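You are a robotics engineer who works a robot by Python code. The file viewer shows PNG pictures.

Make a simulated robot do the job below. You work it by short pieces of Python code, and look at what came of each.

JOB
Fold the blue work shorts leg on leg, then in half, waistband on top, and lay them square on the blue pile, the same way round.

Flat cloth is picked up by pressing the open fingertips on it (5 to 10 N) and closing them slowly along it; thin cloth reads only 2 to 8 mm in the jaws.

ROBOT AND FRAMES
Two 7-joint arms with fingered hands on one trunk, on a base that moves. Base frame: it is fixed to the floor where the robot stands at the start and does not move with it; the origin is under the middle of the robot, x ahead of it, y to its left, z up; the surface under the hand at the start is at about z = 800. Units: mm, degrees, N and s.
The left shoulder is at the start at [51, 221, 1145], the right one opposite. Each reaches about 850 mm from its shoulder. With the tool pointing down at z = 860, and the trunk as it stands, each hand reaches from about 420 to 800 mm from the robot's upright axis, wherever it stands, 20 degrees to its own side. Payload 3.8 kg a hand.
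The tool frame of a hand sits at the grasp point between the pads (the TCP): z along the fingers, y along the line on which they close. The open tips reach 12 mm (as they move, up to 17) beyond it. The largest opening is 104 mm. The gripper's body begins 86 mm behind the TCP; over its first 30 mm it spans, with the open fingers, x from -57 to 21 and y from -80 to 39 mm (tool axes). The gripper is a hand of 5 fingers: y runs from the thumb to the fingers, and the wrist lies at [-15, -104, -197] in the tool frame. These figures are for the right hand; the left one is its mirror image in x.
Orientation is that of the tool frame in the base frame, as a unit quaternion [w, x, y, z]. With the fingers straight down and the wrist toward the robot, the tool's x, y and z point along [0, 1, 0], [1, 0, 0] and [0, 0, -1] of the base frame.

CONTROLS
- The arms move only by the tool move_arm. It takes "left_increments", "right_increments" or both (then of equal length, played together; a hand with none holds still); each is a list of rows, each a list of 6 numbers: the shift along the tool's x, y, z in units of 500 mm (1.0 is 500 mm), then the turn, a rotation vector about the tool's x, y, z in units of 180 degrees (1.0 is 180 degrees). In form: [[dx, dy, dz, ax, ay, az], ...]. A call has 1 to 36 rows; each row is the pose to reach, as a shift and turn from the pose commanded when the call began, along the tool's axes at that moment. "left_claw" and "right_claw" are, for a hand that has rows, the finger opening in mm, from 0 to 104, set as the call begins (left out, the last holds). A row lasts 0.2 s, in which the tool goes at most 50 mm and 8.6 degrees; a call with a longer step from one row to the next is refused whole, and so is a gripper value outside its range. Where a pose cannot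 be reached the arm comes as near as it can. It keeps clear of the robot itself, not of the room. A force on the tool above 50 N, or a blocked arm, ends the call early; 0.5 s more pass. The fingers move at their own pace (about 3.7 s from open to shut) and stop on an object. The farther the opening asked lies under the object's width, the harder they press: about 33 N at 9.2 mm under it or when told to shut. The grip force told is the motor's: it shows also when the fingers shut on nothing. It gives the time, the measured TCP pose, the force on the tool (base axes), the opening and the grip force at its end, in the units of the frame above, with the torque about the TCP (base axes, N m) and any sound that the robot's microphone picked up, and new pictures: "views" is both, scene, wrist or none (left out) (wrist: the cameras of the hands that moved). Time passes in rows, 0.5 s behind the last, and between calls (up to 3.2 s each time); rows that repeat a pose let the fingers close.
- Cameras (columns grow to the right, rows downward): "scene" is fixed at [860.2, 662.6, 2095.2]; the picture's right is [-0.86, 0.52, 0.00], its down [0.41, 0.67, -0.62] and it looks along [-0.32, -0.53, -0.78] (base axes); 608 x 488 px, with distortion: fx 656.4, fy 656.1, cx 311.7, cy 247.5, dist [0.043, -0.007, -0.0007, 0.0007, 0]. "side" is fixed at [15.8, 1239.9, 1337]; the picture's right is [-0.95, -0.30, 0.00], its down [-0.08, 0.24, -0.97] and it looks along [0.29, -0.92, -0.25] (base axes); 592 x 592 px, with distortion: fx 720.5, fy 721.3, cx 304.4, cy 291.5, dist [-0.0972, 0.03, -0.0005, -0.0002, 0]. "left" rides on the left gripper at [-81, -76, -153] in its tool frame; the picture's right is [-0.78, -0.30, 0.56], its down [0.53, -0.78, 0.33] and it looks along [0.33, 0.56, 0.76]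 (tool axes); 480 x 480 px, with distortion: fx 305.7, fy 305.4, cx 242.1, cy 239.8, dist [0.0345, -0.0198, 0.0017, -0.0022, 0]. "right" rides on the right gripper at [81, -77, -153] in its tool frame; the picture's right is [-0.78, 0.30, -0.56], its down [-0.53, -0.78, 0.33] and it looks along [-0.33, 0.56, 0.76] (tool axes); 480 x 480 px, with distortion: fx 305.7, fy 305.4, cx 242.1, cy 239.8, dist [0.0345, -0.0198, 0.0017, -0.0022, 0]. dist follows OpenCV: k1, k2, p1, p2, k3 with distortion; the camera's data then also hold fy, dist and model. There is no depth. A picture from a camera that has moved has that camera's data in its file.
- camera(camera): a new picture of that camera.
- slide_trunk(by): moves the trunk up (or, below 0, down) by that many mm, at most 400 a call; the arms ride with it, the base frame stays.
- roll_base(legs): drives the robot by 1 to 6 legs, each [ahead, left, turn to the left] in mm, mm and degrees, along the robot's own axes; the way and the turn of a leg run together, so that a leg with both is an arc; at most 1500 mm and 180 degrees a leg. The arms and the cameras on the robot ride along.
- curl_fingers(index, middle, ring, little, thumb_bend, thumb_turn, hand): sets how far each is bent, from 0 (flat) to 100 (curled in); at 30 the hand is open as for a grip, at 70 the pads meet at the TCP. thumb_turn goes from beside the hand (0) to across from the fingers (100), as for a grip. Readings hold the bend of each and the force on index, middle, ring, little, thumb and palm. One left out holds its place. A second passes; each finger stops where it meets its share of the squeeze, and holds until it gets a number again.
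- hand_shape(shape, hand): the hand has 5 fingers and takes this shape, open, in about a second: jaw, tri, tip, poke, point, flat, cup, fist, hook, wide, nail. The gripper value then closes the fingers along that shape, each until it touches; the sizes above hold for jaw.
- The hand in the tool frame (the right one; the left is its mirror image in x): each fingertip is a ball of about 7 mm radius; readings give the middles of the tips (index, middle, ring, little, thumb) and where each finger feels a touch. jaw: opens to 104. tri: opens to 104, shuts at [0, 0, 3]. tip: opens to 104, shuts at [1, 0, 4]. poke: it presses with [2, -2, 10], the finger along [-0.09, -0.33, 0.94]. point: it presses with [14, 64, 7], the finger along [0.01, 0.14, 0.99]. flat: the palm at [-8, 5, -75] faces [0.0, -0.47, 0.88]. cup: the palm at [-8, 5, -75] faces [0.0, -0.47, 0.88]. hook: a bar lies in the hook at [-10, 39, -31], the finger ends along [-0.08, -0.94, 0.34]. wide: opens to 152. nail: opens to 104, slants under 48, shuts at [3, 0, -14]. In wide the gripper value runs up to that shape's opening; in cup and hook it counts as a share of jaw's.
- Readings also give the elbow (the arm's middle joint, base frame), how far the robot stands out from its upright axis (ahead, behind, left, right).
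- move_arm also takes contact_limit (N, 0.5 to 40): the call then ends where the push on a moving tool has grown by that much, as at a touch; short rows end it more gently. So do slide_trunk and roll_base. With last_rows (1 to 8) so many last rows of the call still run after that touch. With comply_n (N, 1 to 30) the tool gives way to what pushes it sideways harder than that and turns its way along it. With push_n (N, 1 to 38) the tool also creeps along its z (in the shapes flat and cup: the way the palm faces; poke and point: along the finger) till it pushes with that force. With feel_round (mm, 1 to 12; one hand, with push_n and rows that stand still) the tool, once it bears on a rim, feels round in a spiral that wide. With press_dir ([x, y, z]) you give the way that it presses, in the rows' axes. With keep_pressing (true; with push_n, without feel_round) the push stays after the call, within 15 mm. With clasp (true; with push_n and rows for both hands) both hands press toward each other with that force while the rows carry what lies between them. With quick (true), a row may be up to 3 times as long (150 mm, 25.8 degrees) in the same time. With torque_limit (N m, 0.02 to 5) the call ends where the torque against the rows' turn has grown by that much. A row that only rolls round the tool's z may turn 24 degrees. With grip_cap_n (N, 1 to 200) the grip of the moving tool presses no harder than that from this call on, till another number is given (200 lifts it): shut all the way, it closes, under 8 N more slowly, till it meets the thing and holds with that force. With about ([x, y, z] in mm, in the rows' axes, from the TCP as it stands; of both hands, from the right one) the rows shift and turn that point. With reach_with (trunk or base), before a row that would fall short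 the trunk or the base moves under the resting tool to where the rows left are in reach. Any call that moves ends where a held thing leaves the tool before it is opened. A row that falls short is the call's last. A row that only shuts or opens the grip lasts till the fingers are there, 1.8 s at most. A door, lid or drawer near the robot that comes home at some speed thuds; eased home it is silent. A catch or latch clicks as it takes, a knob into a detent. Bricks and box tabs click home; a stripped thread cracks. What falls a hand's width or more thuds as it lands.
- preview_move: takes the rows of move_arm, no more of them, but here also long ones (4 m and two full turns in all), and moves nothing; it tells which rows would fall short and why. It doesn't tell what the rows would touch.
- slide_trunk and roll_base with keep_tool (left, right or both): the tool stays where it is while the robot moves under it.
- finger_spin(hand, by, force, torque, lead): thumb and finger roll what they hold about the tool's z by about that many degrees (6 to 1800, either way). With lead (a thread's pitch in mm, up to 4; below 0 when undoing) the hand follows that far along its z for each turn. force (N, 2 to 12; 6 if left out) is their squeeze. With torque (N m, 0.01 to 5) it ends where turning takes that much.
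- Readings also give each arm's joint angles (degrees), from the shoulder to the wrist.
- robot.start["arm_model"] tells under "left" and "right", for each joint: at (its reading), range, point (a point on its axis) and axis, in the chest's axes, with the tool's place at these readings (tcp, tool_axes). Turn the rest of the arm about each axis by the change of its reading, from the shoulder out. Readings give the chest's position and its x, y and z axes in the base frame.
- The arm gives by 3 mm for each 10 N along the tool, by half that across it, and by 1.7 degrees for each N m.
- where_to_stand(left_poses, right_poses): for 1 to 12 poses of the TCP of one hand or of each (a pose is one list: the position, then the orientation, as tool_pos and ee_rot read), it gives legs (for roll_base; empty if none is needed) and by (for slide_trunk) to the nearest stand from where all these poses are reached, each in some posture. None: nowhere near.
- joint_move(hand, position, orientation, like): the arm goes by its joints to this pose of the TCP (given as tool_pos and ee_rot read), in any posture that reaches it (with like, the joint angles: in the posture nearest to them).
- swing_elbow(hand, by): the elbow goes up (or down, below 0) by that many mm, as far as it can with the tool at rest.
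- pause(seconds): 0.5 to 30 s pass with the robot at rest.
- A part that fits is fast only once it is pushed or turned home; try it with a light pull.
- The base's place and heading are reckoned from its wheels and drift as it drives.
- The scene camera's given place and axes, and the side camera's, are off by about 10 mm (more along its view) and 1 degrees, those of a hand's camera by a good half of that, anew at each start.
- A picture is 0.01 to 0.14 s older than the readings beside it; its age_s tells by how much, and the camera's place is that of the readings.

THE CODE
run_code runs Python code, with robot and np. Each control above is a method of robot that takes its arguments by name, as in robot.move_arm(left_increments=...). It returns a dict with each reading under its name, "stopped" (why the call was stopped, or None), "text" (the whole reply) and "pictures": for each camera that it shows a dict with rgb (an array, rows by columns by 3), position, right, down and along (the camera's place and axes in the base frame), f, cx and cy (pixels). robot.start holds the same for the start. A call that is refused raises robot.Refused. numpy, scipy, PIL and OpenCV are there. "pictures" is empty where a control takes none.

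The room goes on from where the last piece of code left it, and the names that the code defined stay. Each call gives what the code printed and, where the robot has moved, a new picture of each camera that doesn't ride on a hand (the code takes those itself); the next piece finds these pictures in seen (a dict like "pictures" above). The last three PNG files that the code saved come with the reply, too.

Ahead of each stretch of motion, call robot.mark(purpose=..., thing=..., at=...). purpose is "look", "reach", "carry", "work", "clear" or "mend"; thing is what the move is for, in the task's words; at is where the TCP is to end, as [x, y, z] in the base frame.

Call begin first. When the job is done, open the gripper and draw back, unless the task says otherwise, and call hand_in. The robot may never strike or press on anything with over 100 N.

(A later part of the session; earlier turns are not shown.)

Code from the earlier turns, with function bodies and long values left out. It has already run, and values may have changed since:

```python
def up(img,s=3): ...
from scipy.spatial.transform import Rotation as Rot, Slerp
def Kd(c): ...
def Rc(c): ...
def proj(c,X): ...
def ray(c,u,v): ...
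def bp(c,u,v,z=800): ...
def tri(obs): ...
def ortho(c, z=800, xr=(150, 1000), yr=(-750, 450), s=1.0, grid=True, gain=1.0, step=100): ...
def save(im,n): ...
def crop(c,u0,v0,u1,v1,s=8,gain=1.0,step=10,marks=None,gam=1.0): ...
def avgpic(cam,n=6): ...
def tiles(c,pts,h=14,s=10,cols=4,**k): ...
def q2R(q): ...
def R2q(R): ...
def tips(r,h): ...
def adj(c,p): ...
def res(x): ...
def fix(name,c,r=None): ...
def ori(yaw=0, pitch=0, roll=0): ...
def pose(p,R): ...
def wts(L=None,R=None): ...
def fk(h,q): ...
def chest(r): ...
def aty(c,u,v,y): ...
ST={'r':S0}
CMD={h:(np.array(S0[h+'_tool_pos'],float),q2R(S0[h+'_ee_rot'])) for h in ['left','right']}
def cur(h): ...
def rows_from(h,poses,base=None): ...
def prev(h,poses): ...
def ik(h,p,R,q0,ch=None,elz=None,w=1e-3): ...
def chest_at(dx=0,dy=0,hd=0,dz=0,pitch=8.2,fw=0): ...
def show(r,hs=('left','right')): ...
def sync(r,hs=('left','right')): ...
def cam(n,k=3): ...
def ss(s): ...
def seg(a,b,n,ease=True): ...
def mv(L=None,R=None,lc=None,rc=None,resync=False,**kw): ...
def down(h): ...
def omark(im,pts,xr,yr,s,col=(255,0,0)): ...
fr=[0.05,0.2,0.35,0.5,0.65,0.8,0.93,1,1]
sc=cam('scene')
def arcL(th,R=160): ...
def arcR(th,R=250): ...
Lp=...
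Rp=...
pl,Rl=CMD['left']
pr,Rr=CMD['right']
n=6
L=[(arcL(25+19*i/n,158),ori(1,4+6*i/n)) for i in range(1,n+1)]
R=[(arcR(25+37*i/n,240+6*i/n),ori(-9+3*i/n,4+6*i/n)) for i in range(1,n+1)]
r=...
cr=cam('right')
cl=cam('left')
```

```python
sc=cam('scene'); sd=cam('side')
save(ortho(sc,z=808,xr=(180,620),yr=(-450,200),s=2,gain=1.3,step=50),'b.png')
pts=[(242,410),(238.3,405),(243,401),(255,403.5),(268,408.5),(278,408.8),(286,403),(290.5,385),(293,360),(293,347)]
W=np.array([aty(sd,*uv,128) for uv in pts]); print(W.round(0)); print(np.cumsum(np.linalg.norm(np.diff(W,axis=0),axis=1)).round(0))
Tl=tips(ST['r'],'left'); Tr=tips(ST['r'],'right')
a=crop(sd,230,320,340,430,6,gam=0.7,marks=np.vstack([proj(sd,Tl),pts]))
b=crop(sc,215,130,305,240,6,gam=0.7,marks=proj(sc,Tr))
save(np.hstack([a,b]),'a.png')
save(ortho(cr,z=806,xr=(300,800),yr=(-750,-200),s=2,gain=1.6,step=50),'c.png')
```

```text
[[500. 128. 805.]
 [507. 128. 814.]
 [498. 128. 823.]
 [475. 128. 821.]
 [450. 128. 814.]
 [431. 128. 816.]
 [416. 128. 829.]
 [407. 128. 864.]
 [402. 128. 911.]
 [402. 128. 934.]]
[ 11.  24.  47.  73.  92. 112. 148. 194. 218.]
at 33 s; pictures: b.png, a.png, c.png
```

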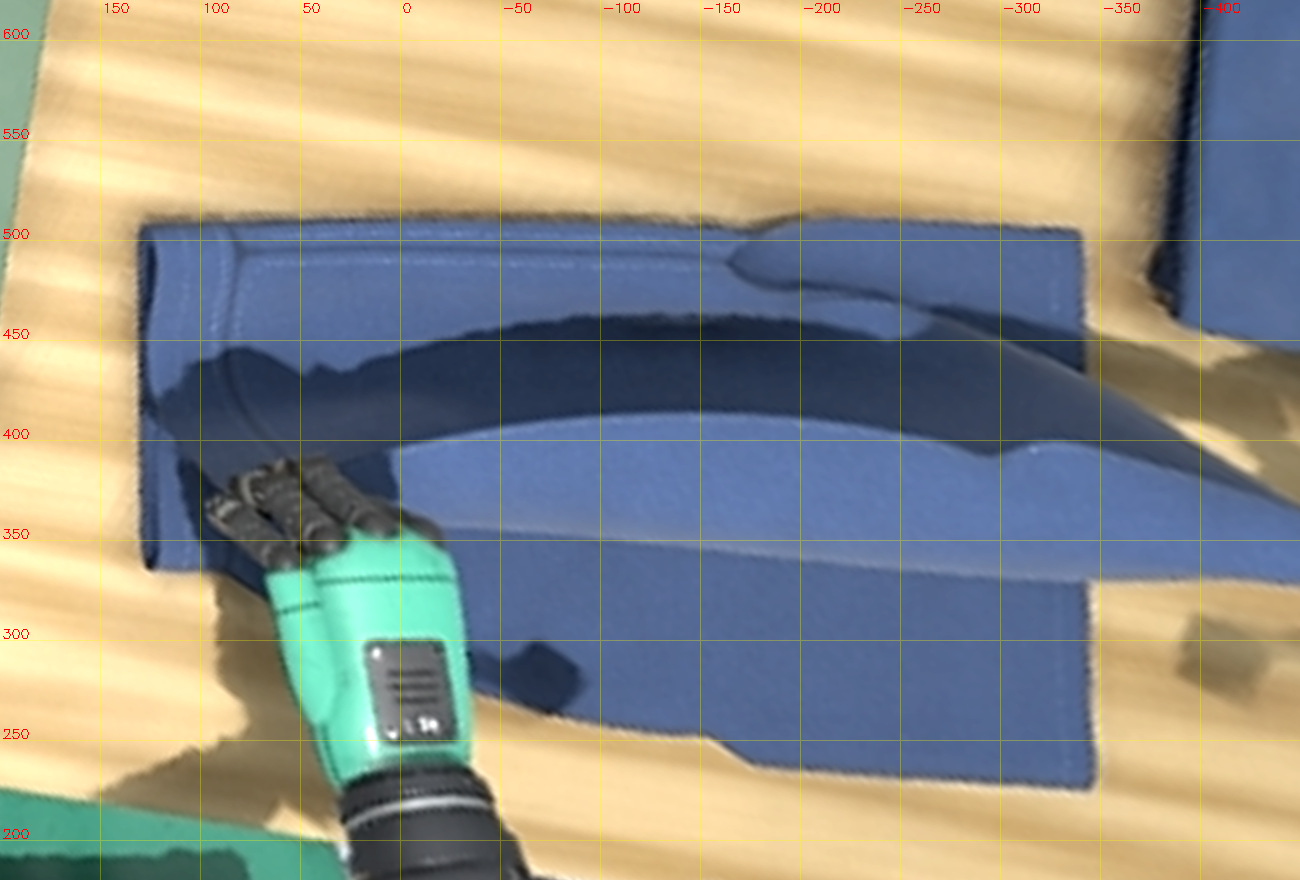

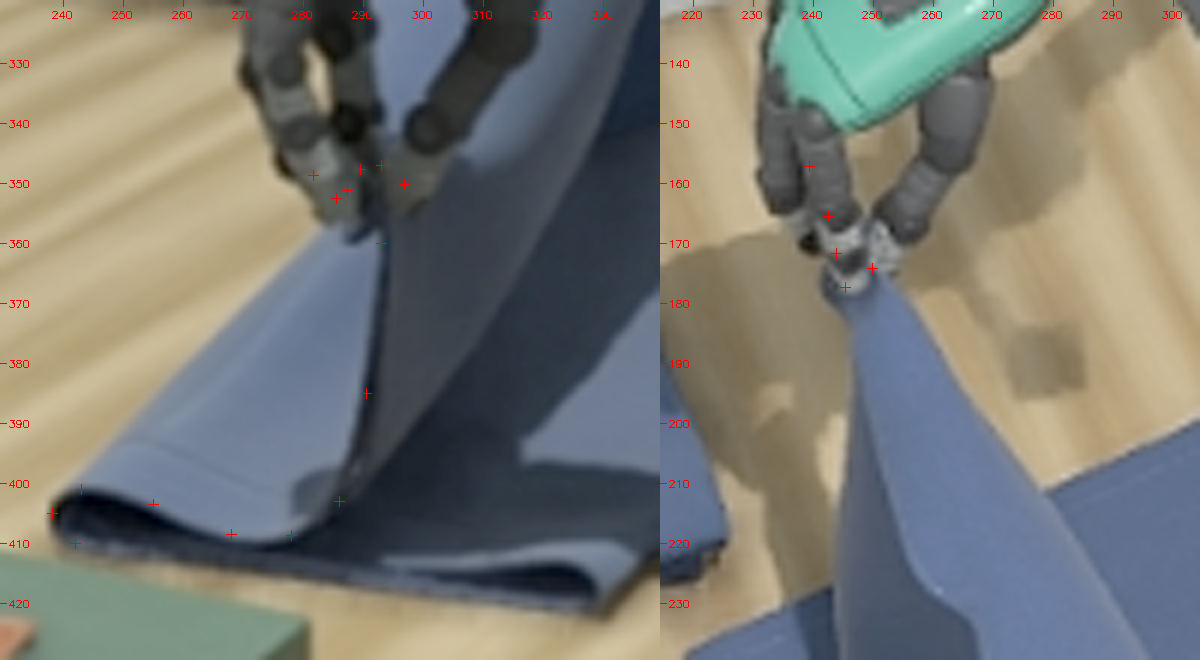

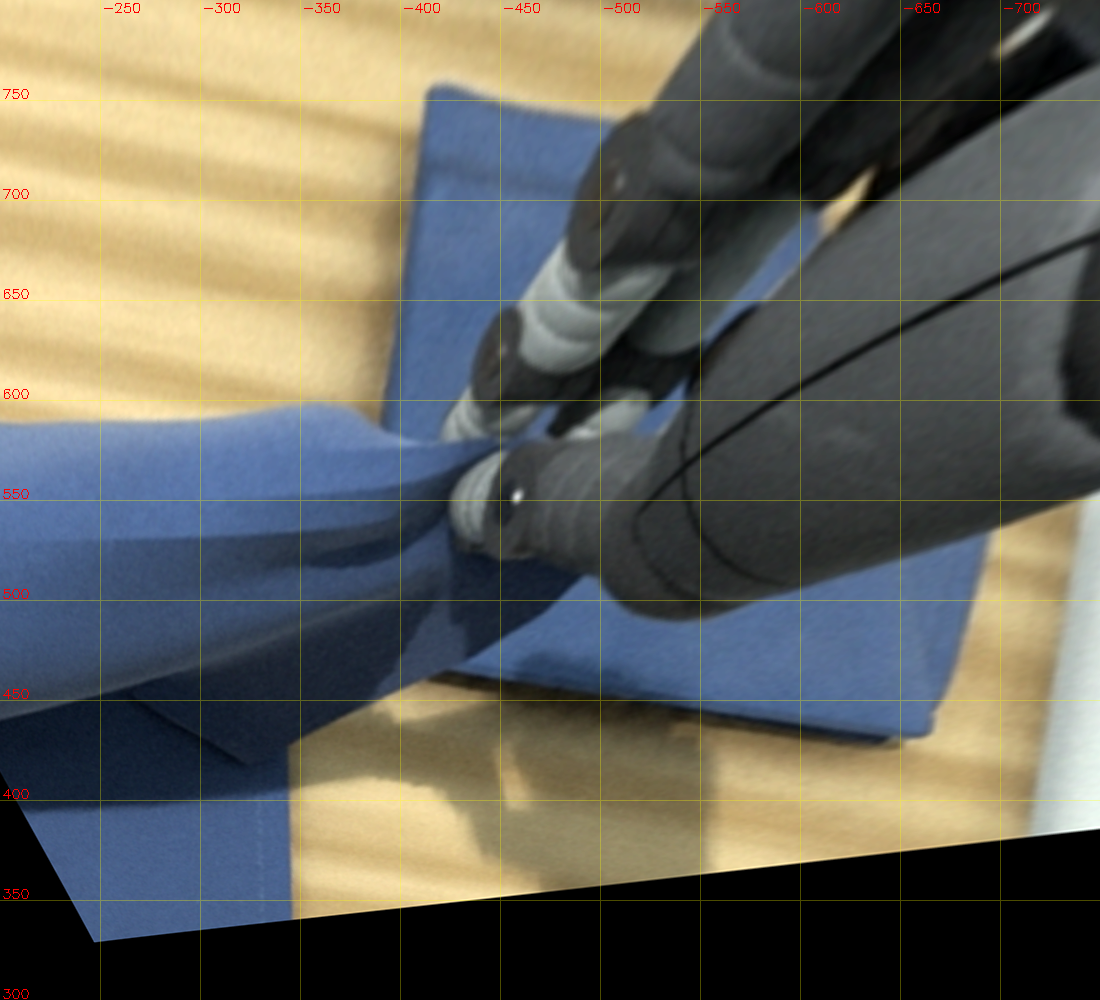

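```python
def spline(ws,n,ease=True):
    # ws: list of (p,R); smooth path through them, n rows
    from scipy.interpolate import PchipInterpolator
    Pp=np.array([w[0] for w in ws],float); Rs=Rot.from_matrix([w[1] for w in ws])
    d=np.linalg.norm(np.diff(Pp,axis=0),axis=1)+np.array([(Rs[i].inv()*Rs[i+1]).magnitude() for i in range(len(ws)-1)])*60+1e-6
    t=np.r_[0,np.cumsum(d)]/d.sum()
    f=PchipInterpolator(t,Pp); sl=Slerp(t,Rs)
    u=np.arange(1,n+1)/n
    if ease: u=0.5*u+0.5*ss(u)
    u=np.clip(u,0,t[-1])
    return [(f(s),sl(s).as_matrix()) for s in u]
robot.mark(purpose='mend',thing='fold line of the blue work shorts, back onto the centre seam',at=[530,-304,1052])
L=spline([CMD['left'],((470,105,965),ori(1,10)),((535,106,992),ori(1,10))],8)
R=spline([CMD['right'],((472,-304,1049),ori(-4,10)),((530,-304,1052),ori(-2,10))],8)
r=mv(L,R); show(r)
sc=cam('scene'); sd=cam('side'); cr=cam('right'); cl=cam('left')
save(np.hstack([up(cl['rgb'],1.3),up(cr['rgb'],1.3)]),'a.png')
save(crop(sd,150,200,470,440,4,gain=1.2,gam=0.8,step=20),'c.png')
save(ortho(sc,z=808,xr=(180,620),yr=(-450,200),s=2,gain=1.3,step=50),'b.png')
```

```text
t 35.7 stopped None
left [534.1, 106.0, 992.9] z [ 0.17  0.01 -0.99] y [0.99 0.02 0.17] F [0.1, -1.0, -0.6] w 0.0 gf 32.4 ff [0.0, 0.1, 0.0, 0.0, 0.0, 0.0] q [117.1, 22.7, -74.4, 64.6, 57.7, -75.3, 42.0] el [151.0, 307.0, 1056.0]
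right [529.2, -303.6, 1052.4] z [ 0.18 -0.   -0.98] y [ 0.98 -0.04  0.18] F [-0.7, 0.3, -0.7] w 0.0 gf 32.9 ff [0.1, 0.0, 0.1, 0.0, 0.0, 0.0] q [128.3, 40.3, -83.3, 59.0, 76.0, -70.3, 21.9] el [100.1, -389.1, 1090.9]
base [-226.2, 0.6, -0.2] chest [-162.7, -0.7, 1018.3] [0.948, -0.0017, -0.3182] trunk [-103.0, 354.0]
at 36 s; pictures: scene, side, a.png, c.png, b.png
```

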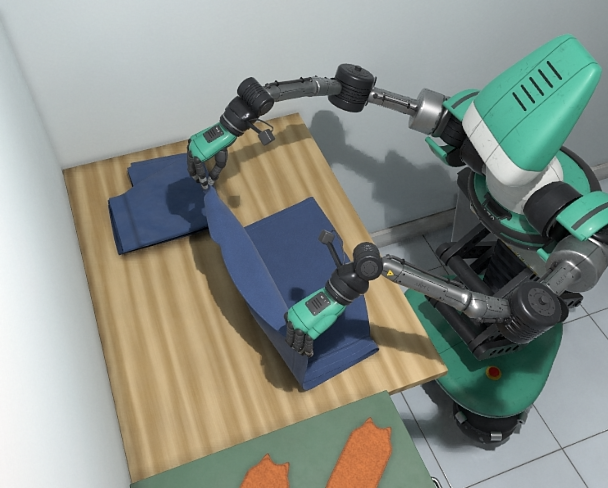

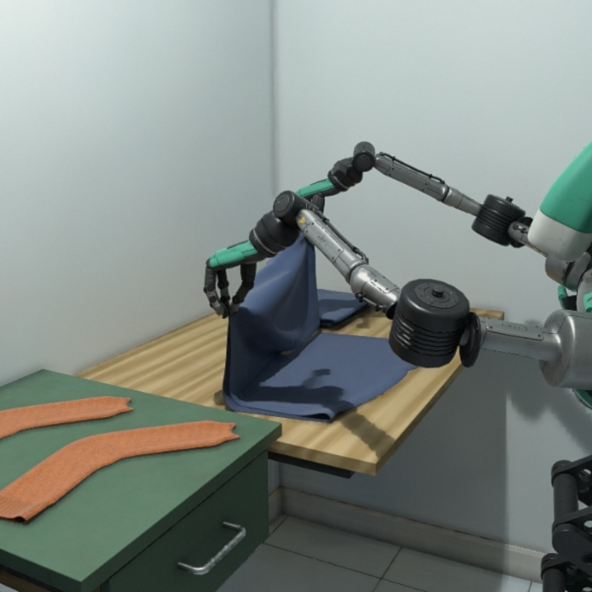

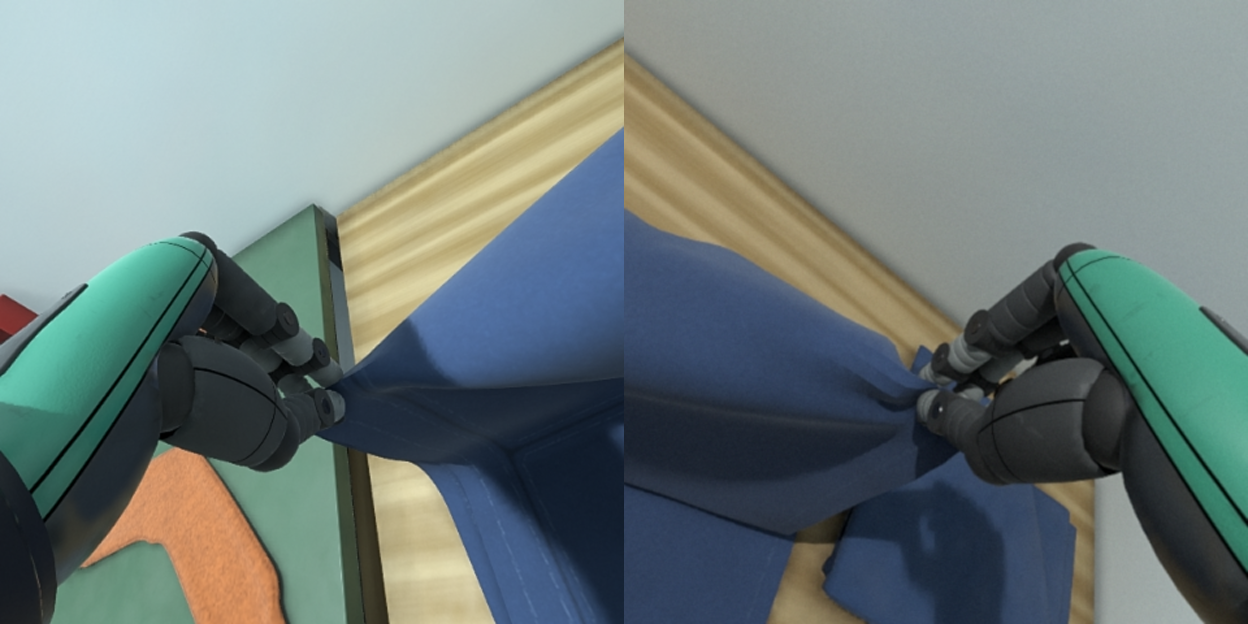

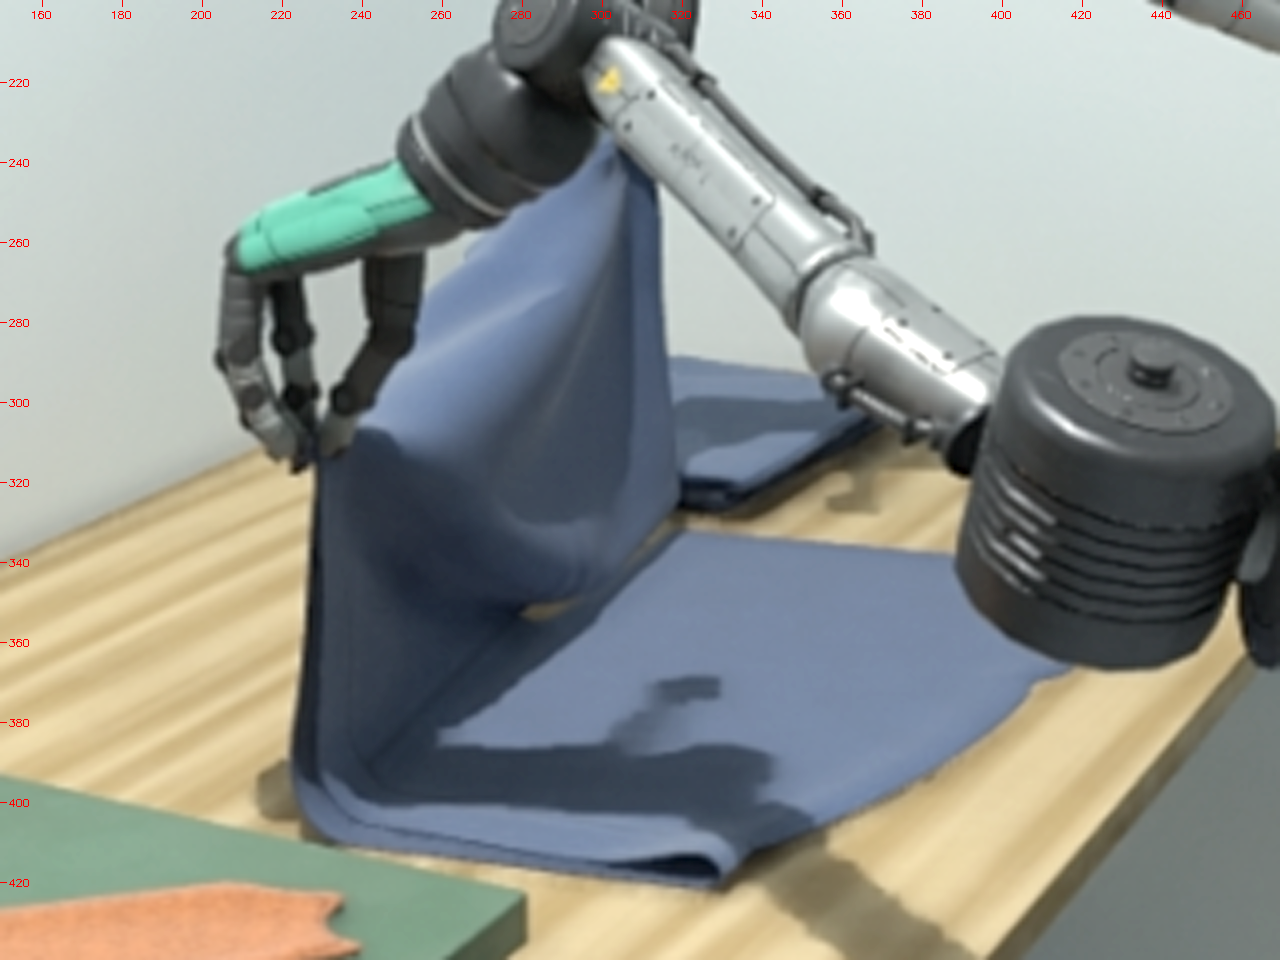

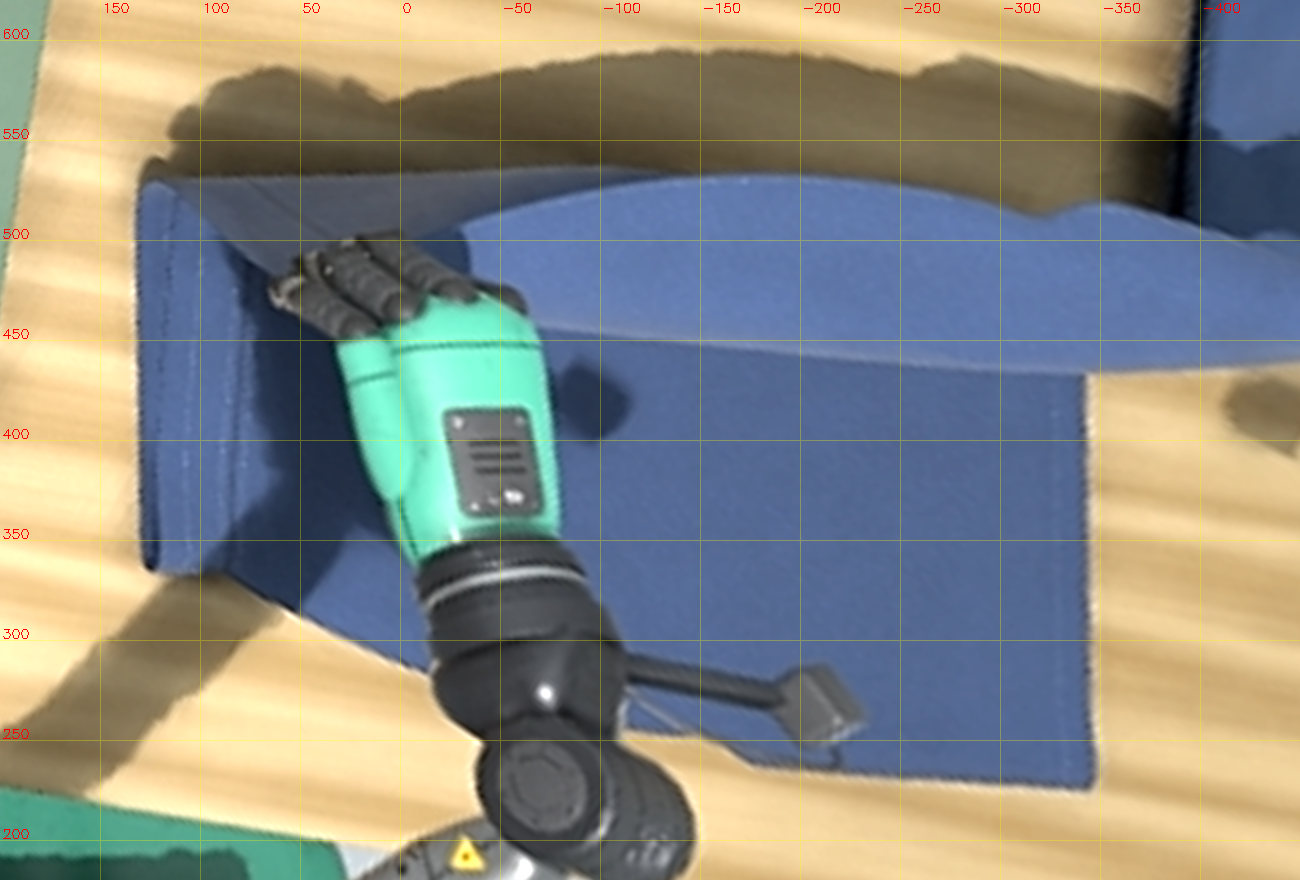

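```python
print('inner hem corner',tri([(sd,319.5,326),(cr,129,411)]))
robot.mark(purpose='work',thing='fold the far leg of the blue work shorts onto the near leg',at=[310,-310,850])
L=spline([CMD['left'],((500,105,973),ori(1,12)),((435,103,909),ori(2,25)),((368,102,848),ori(2,38))],14)
R=spline([CMD['right'],((497,-305,1028),ori(-1,12)),((405,-308,936),ori(0,25)),((312,-310,850),ori(1,38))],14)
print(prev('left',L)[:200]); print(prev('right',R)[:200])
r=mv(L,R); show(r)
sc=cam('scene'); sd=cam('side'); cr=cam('right'); cl=cam('left')
save(np.hstack([up(cl['rgb'],1.3),up(cr['rgb'],1.3)]),'a.png')
save(crop(sd,180,240,500,450,4,gain=1.2,gam=0.8,step=20),'c.png')
save(ortho(sc,z=810,xr=(180,620),yr=(-450,200),s=2,gain=1.3,step=50),'b.png')
```

```text
inner hem corner (array([ 495.80717916, -332.51308236,  823.46011726]), [array([-1.6, -0.1]), array([-0.7,  4.1])])
every row is in reach
left fingertips at the last pose, as now bent (base frame): [[371.0, 95.0, 847.0], [369.0, 113.0, 846.0], [366.0, 129.0, 848.0], [360.0, 145.0, 860.0], [359.0, 101.0, 839.0]]
every row is in reach
right fingertips at the last pose, as now bent (base frame): [[318.0, -303.0, 849.0], [315.0, -321.0, 848.0], [312.0, -338.0, 849.0], [306.0, -353.0, 860.0], [307.0, -307.0, 844.
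t 39.4 stopped None
left [367.3, 102.2, 849.4] z [ 0.61  0.02 -0.79] y [0.79 0.02 0.61] F [0.3, -0.5, -0.2] w 0.0 gf 33.1 ff [0.0, 0.0, 0.0, 0.0, 0.1, 0.1] q [95.6, 50.9, -89.4, 130.6, 2.8, -81.6, 89.4] el [77.8, 428.0, 959.0]
right [311.4, -309.6, 850.4] z [ 0.62  0.01 -0.79] y [0.79 0.01 0.62] F [0.2, 0.0, -0.4] w 0.0 gf 32.8 ff [0.0, 0.2, 0.0, 0.0, 0.0, 0.0] q [107.1, 102.1, -102.8, 141.3, 1.3, -38.4, 86.1] el [-159.0, -513.0, 998.9]
base [-226.2, 0.6, -0.2] chest [-162.4, -0.6, 1017.6] [0.9476, -0.0017, -0.3194] trunk [-103.0, 354.0]
at 39 s; pictures: scene, side, a.png, c.png, b.png
```

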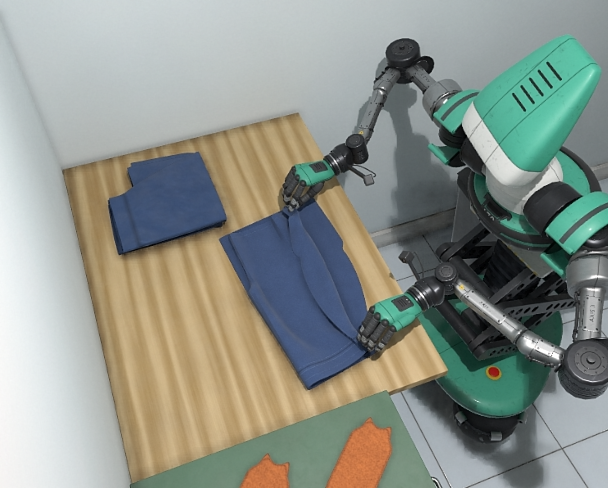

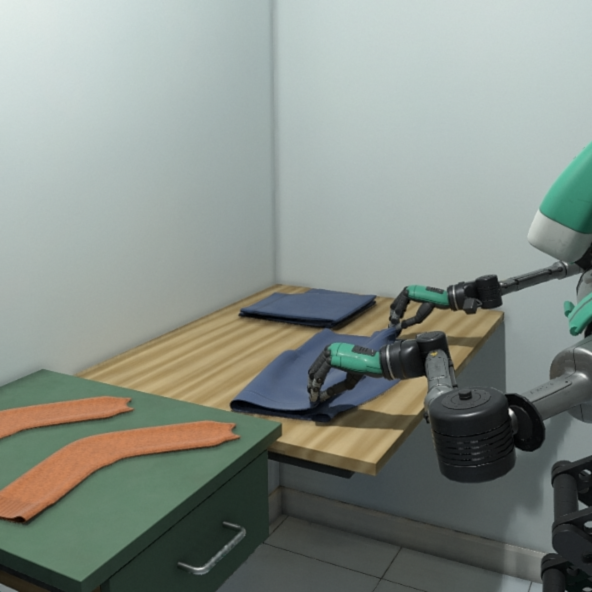

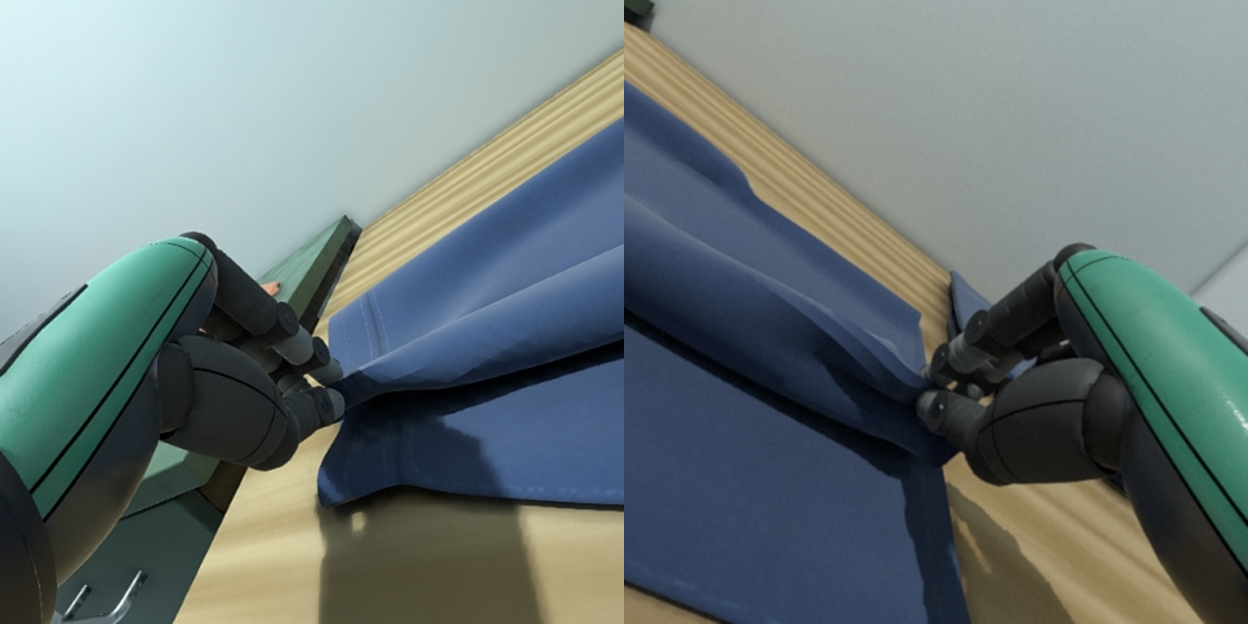

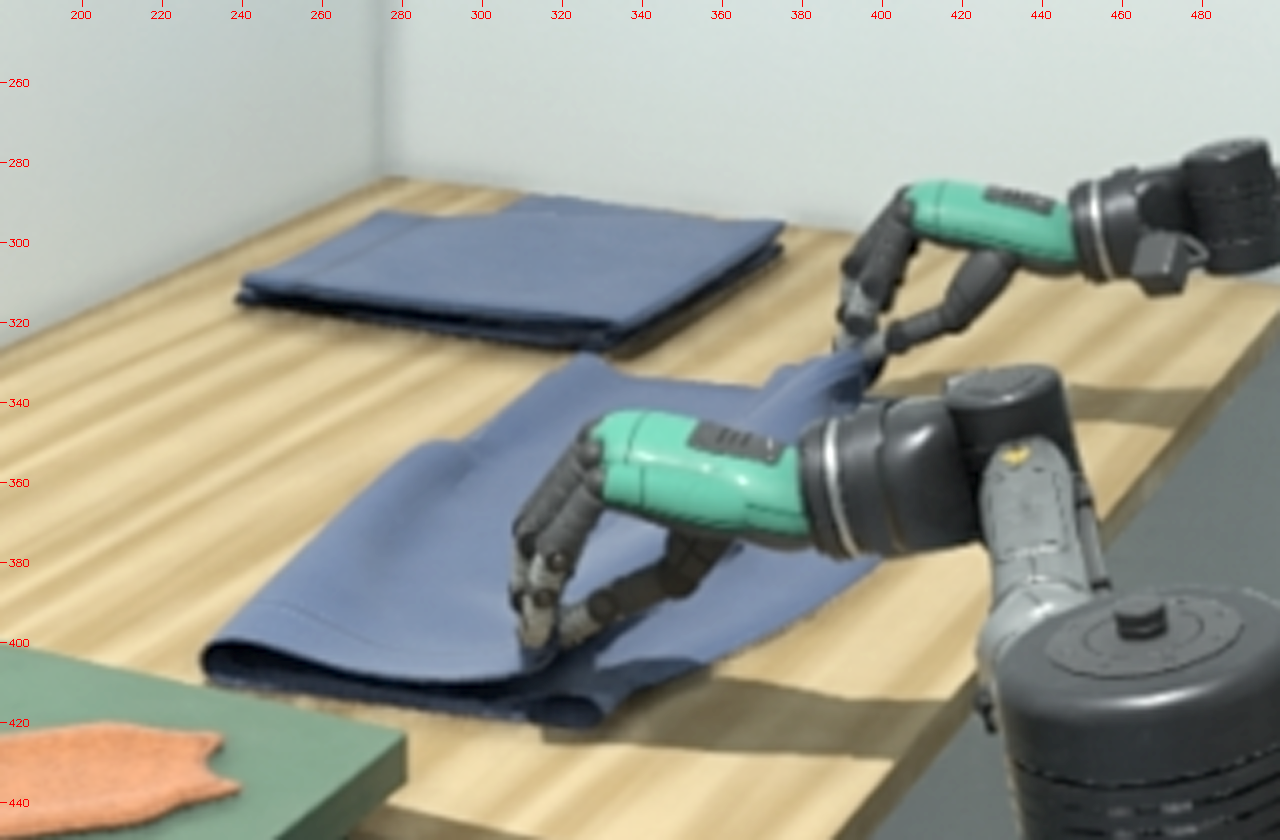

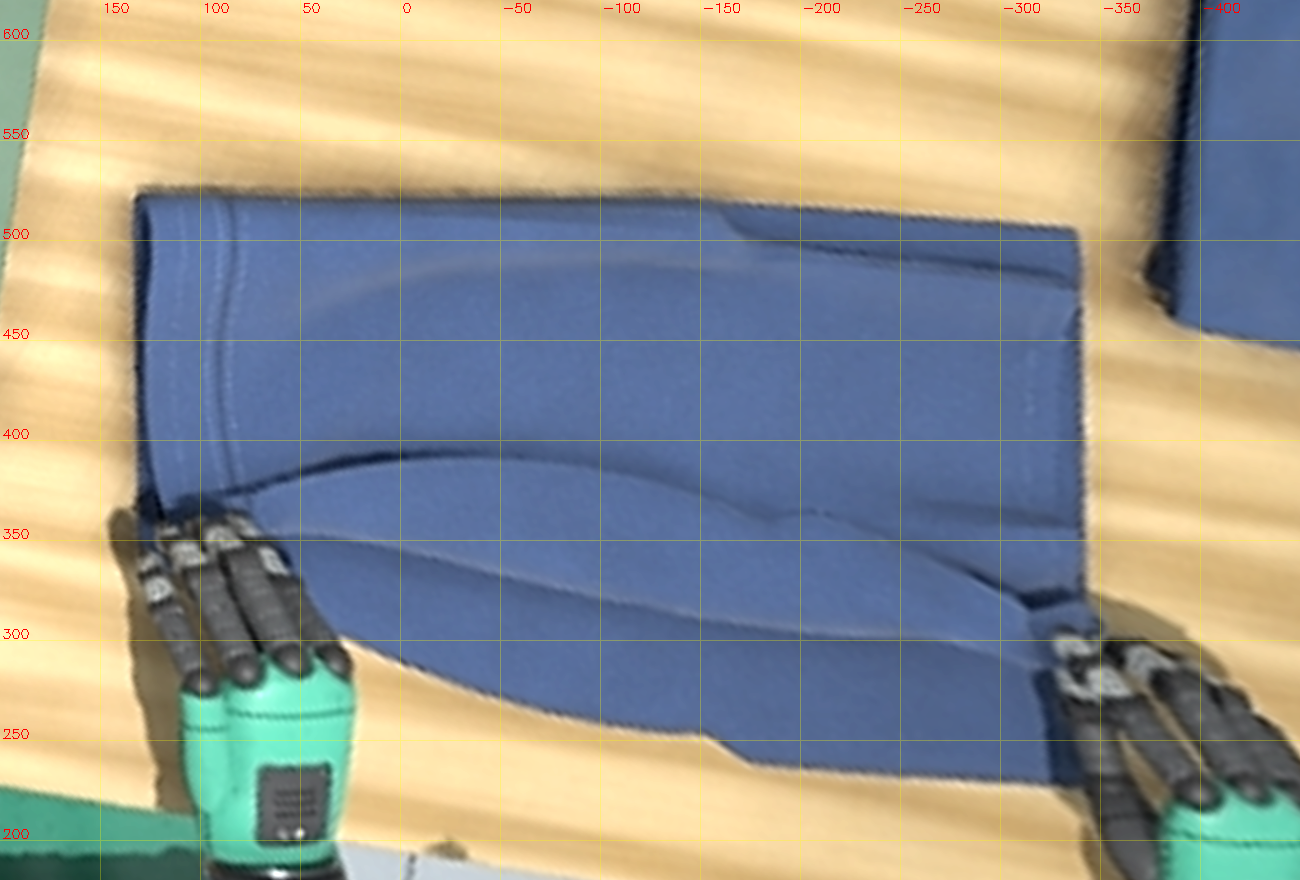

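```python
save(crop(sc,205,185,345,330,8,gain=1.5,gam=0.9),'a.png')
save(crop(cr,0,40,300,480,2,gain=1.6,gam=0.8,step=20),'b.png')
save(crop(sd,270,310,410,380,8,gain=1.3,gam=0.9),'c.png')
print(prev('right',[((296,-314,830),ori(1,38))])[:250]); print(prev('right',[((292,-314,830),ori(4,34))])[:250]);print(prev('left',[((352,102,832),ori(2,38))])[:200])
```

```text
every row is in reach
right fingertips at the last pose, as now bent (base frame): [[303.0, -307.0, 829.0], [299.0, -325.0, 828.0], [296.0, -342.0, 829.0], [290.0, -357.0, 840.0], [291.0, -311.0, 824.0]]
every row is in reach
right fingertips at the last pose, as now bent (base frame): [[298.0, -306.0, 829.0], [295.0, -325.0, 828.0], [293.0, -342.0, 829.0], [289.0, -357.0, 841.0], [287.0, -311.0, 825.0]]
every row is in reach
left fingertips at the last pose, as now bent (base frame): [[356.0, 95.0, 832.0], [353.0, 113.0, 830.0], [350.0, 129.0, 832.0], [344.0, 145.0, 844.0], [344.0, 101.0, 823.0]]
at 39 s; pictures: scene, side, a.png, b.png, c.png
```

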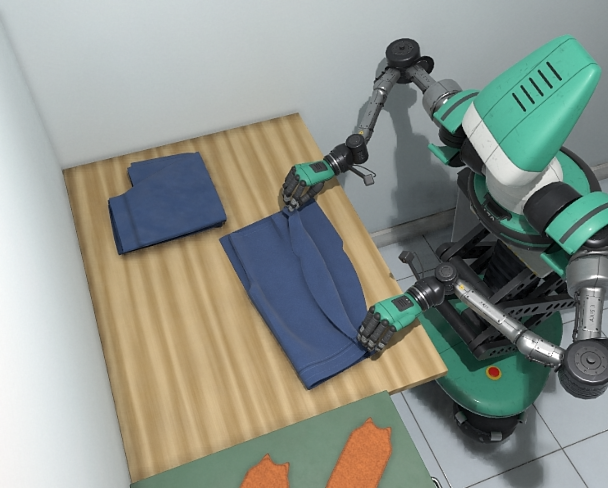

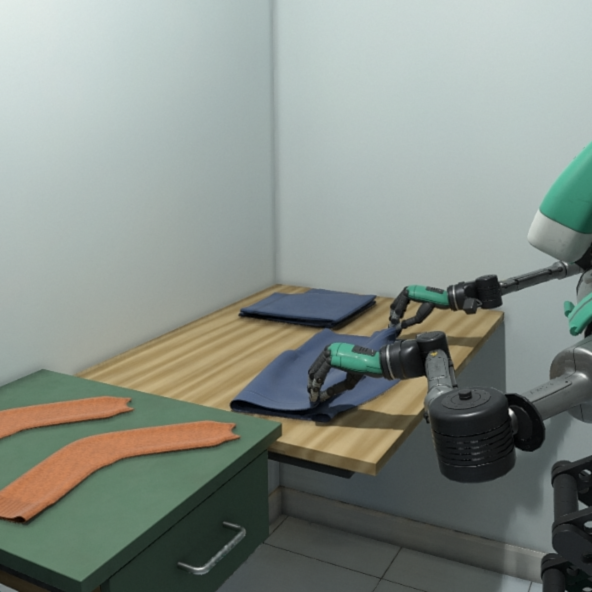

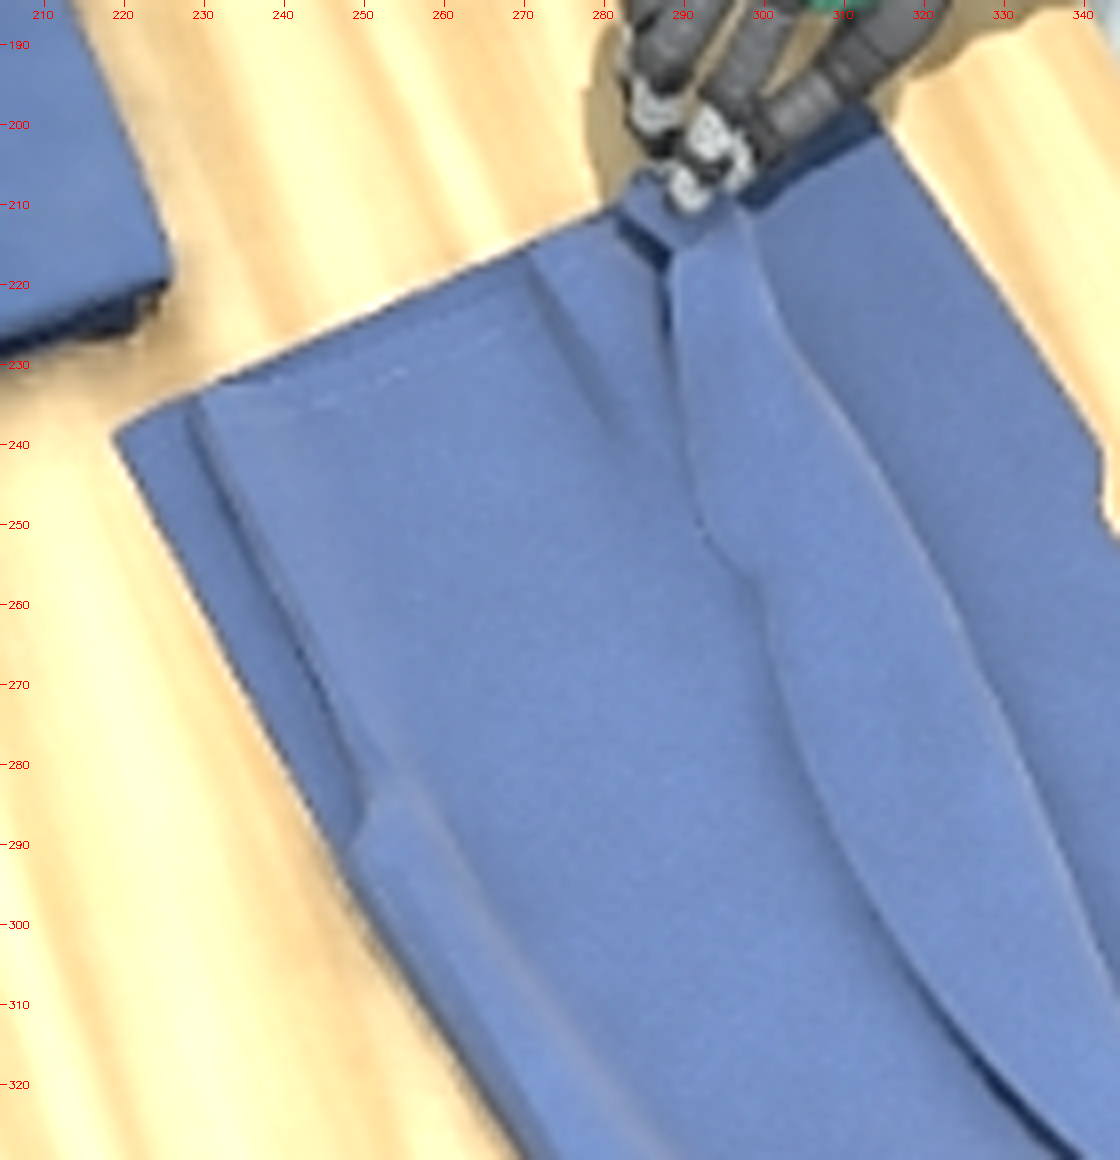

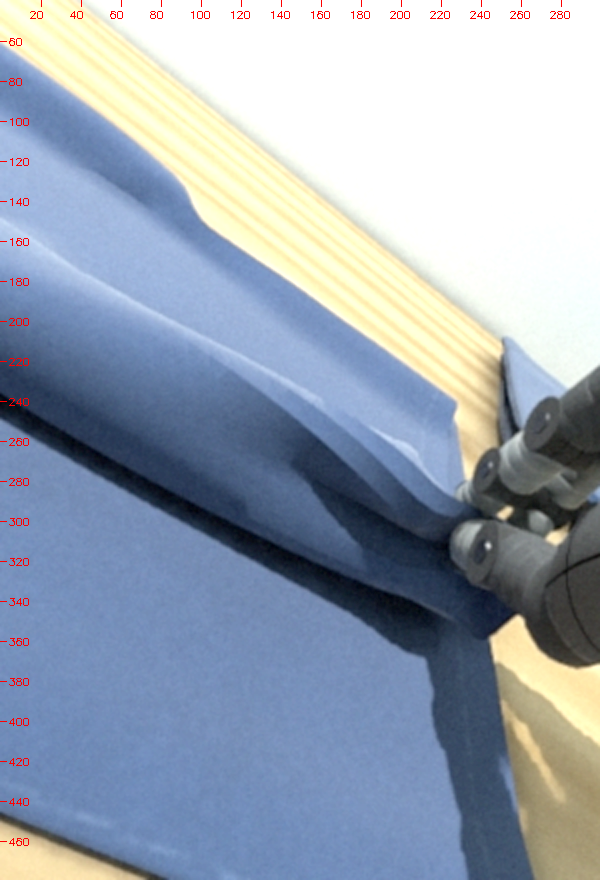

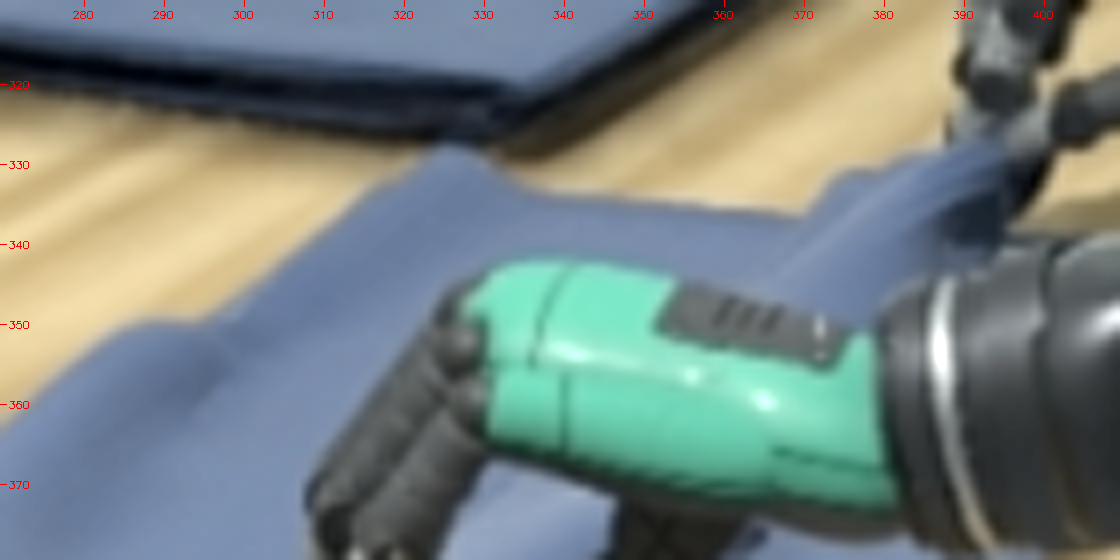

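```python
robot.mark(purpose='work',thing='lay the far leg on the near leg',at=[292,-313,830])
gl=(np.array([351,103,832.]),ori(2,40)); gr=(np.array([291,-313,829.]),ori(3,38))
r=mv(seg(CMD['left'],gl,4),seg(CMD['right'],gr,4)); show(r)
robot.mark(purpose='clear',thing='blue work shorts, folded leg on leg',at=[275,-335,870])
L=[gl]*4+spline([gl,((335,104,838),ori(2,38)),((315,108,875),ori(2,25))],5)
R=[gr]*4+spline([gr,((279,-318,835),ori(6,34)),((268,-340,872),ori(10,18))],5)
print(prev('left',L)[:150]); print(prev('right',R)[:250])
r=mv(L,R,lc=28,rc=28); show(r)
sc=cam('scene'); sd=cam('side'); cr=cam('right'); cl=cam('left')
save(np.hstack([up(cl['rgb'],1.3),up(cr['rgb'],1.3)]),'a.png')
save(crop(sd,180,240,500,450,4,gain=1.2,gam=0.8,step=20),'c.png')
save(ortho(sc,z=810,xr=(180,620),yr=(-450,200),s=2,gain=1.3,step=50),'b.png')
```

```text
t 40.7 stopped None
left [350.4, 103.5, 833.7] z [ 0.64  0.02 -0.77] y [0.77 0.02 0.64] F [0.7, -0.8, 0.1] w 0.0 gf 32.5 ff [0.0, 0.0, 0.0, 0.0, 0.0, 0.0] q [92.5, 52.0, -91.7, 133.4, -4.3, -83.3, 92.0] el [71.0, 432.1, 948.2]
right [290.3, -312.5, 829.6] z [ 0.62  0.03 -0.79] y [0.79 0.04 0.62] F [0.6, 0.3, 0.4] w 0.0 gf 32.5 ff [0.1, 0.0, 0.0, 0.1, 0.0, 0.1] q [105.6, 106.7, -106.8, 142.8, -7.1, -33.8, 90.3] el [-183.0, -508.9, 998.9]
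base [-226.2, 0.6, -0.2] chest [-162.3, -0.5, 1017.6] [0.9476, -0.0018, -0.3195] trunk [-103.0, 354.0]
every row is in reach
left fingertips at the last pose, as now bent (base frame): [[319.0, 101.0, 874.0], [315.0, 119.0, 872.0], [313.0, 135.0, 875.0]
every row is in reach
right fingertips at the last pose, as now bent (base frame): [[273.0, -332.0, 869.0], [272.0, -350.0, 869.0], [272.0, -367.0, 871.0], [272.0, -383.0, 884.0], [261.0, -338.0, 868.0]]
t 43.6 stopped None
left [314.1, 108.4, 876.7] z [ 0.42  0.02 -0.91] y [0.91 0.03 0.42] F [0.6, -0.3, 0.2] w 27.2 gf 0.1 ff [0.0, 0.0, 0.0, 0.1, 0.1, 0.0] q [100.4, 53.8, -80.6, 138.0, 27.0, -88.9, 83.2] el [71.0, 438.9, 981.0]
right [267.4, -339.3, 873.1] z [ 0.31  0.05 -0.95] y [0.94 0.16 0.31] F [-0.2, -0.8, -0.2] w 29.2 gf 0.1 ff [0.1, 0.0, 0.1, 0.0, 0.0, 0.0] q [81.4, 111.7, -61.9, 136.6, 72.5, -33.5, 32.0] el [-193.0, -502.9, 1055.1]
base [-226.2, 0.6, -0.2] chest [-162.2, -0.7, 1017.1] [0.9473, -0.0017, -0.3203] trunk [-103.0, 354.0]
at 44 s; pictures: scene, side, a.png, c.png, b.png
```

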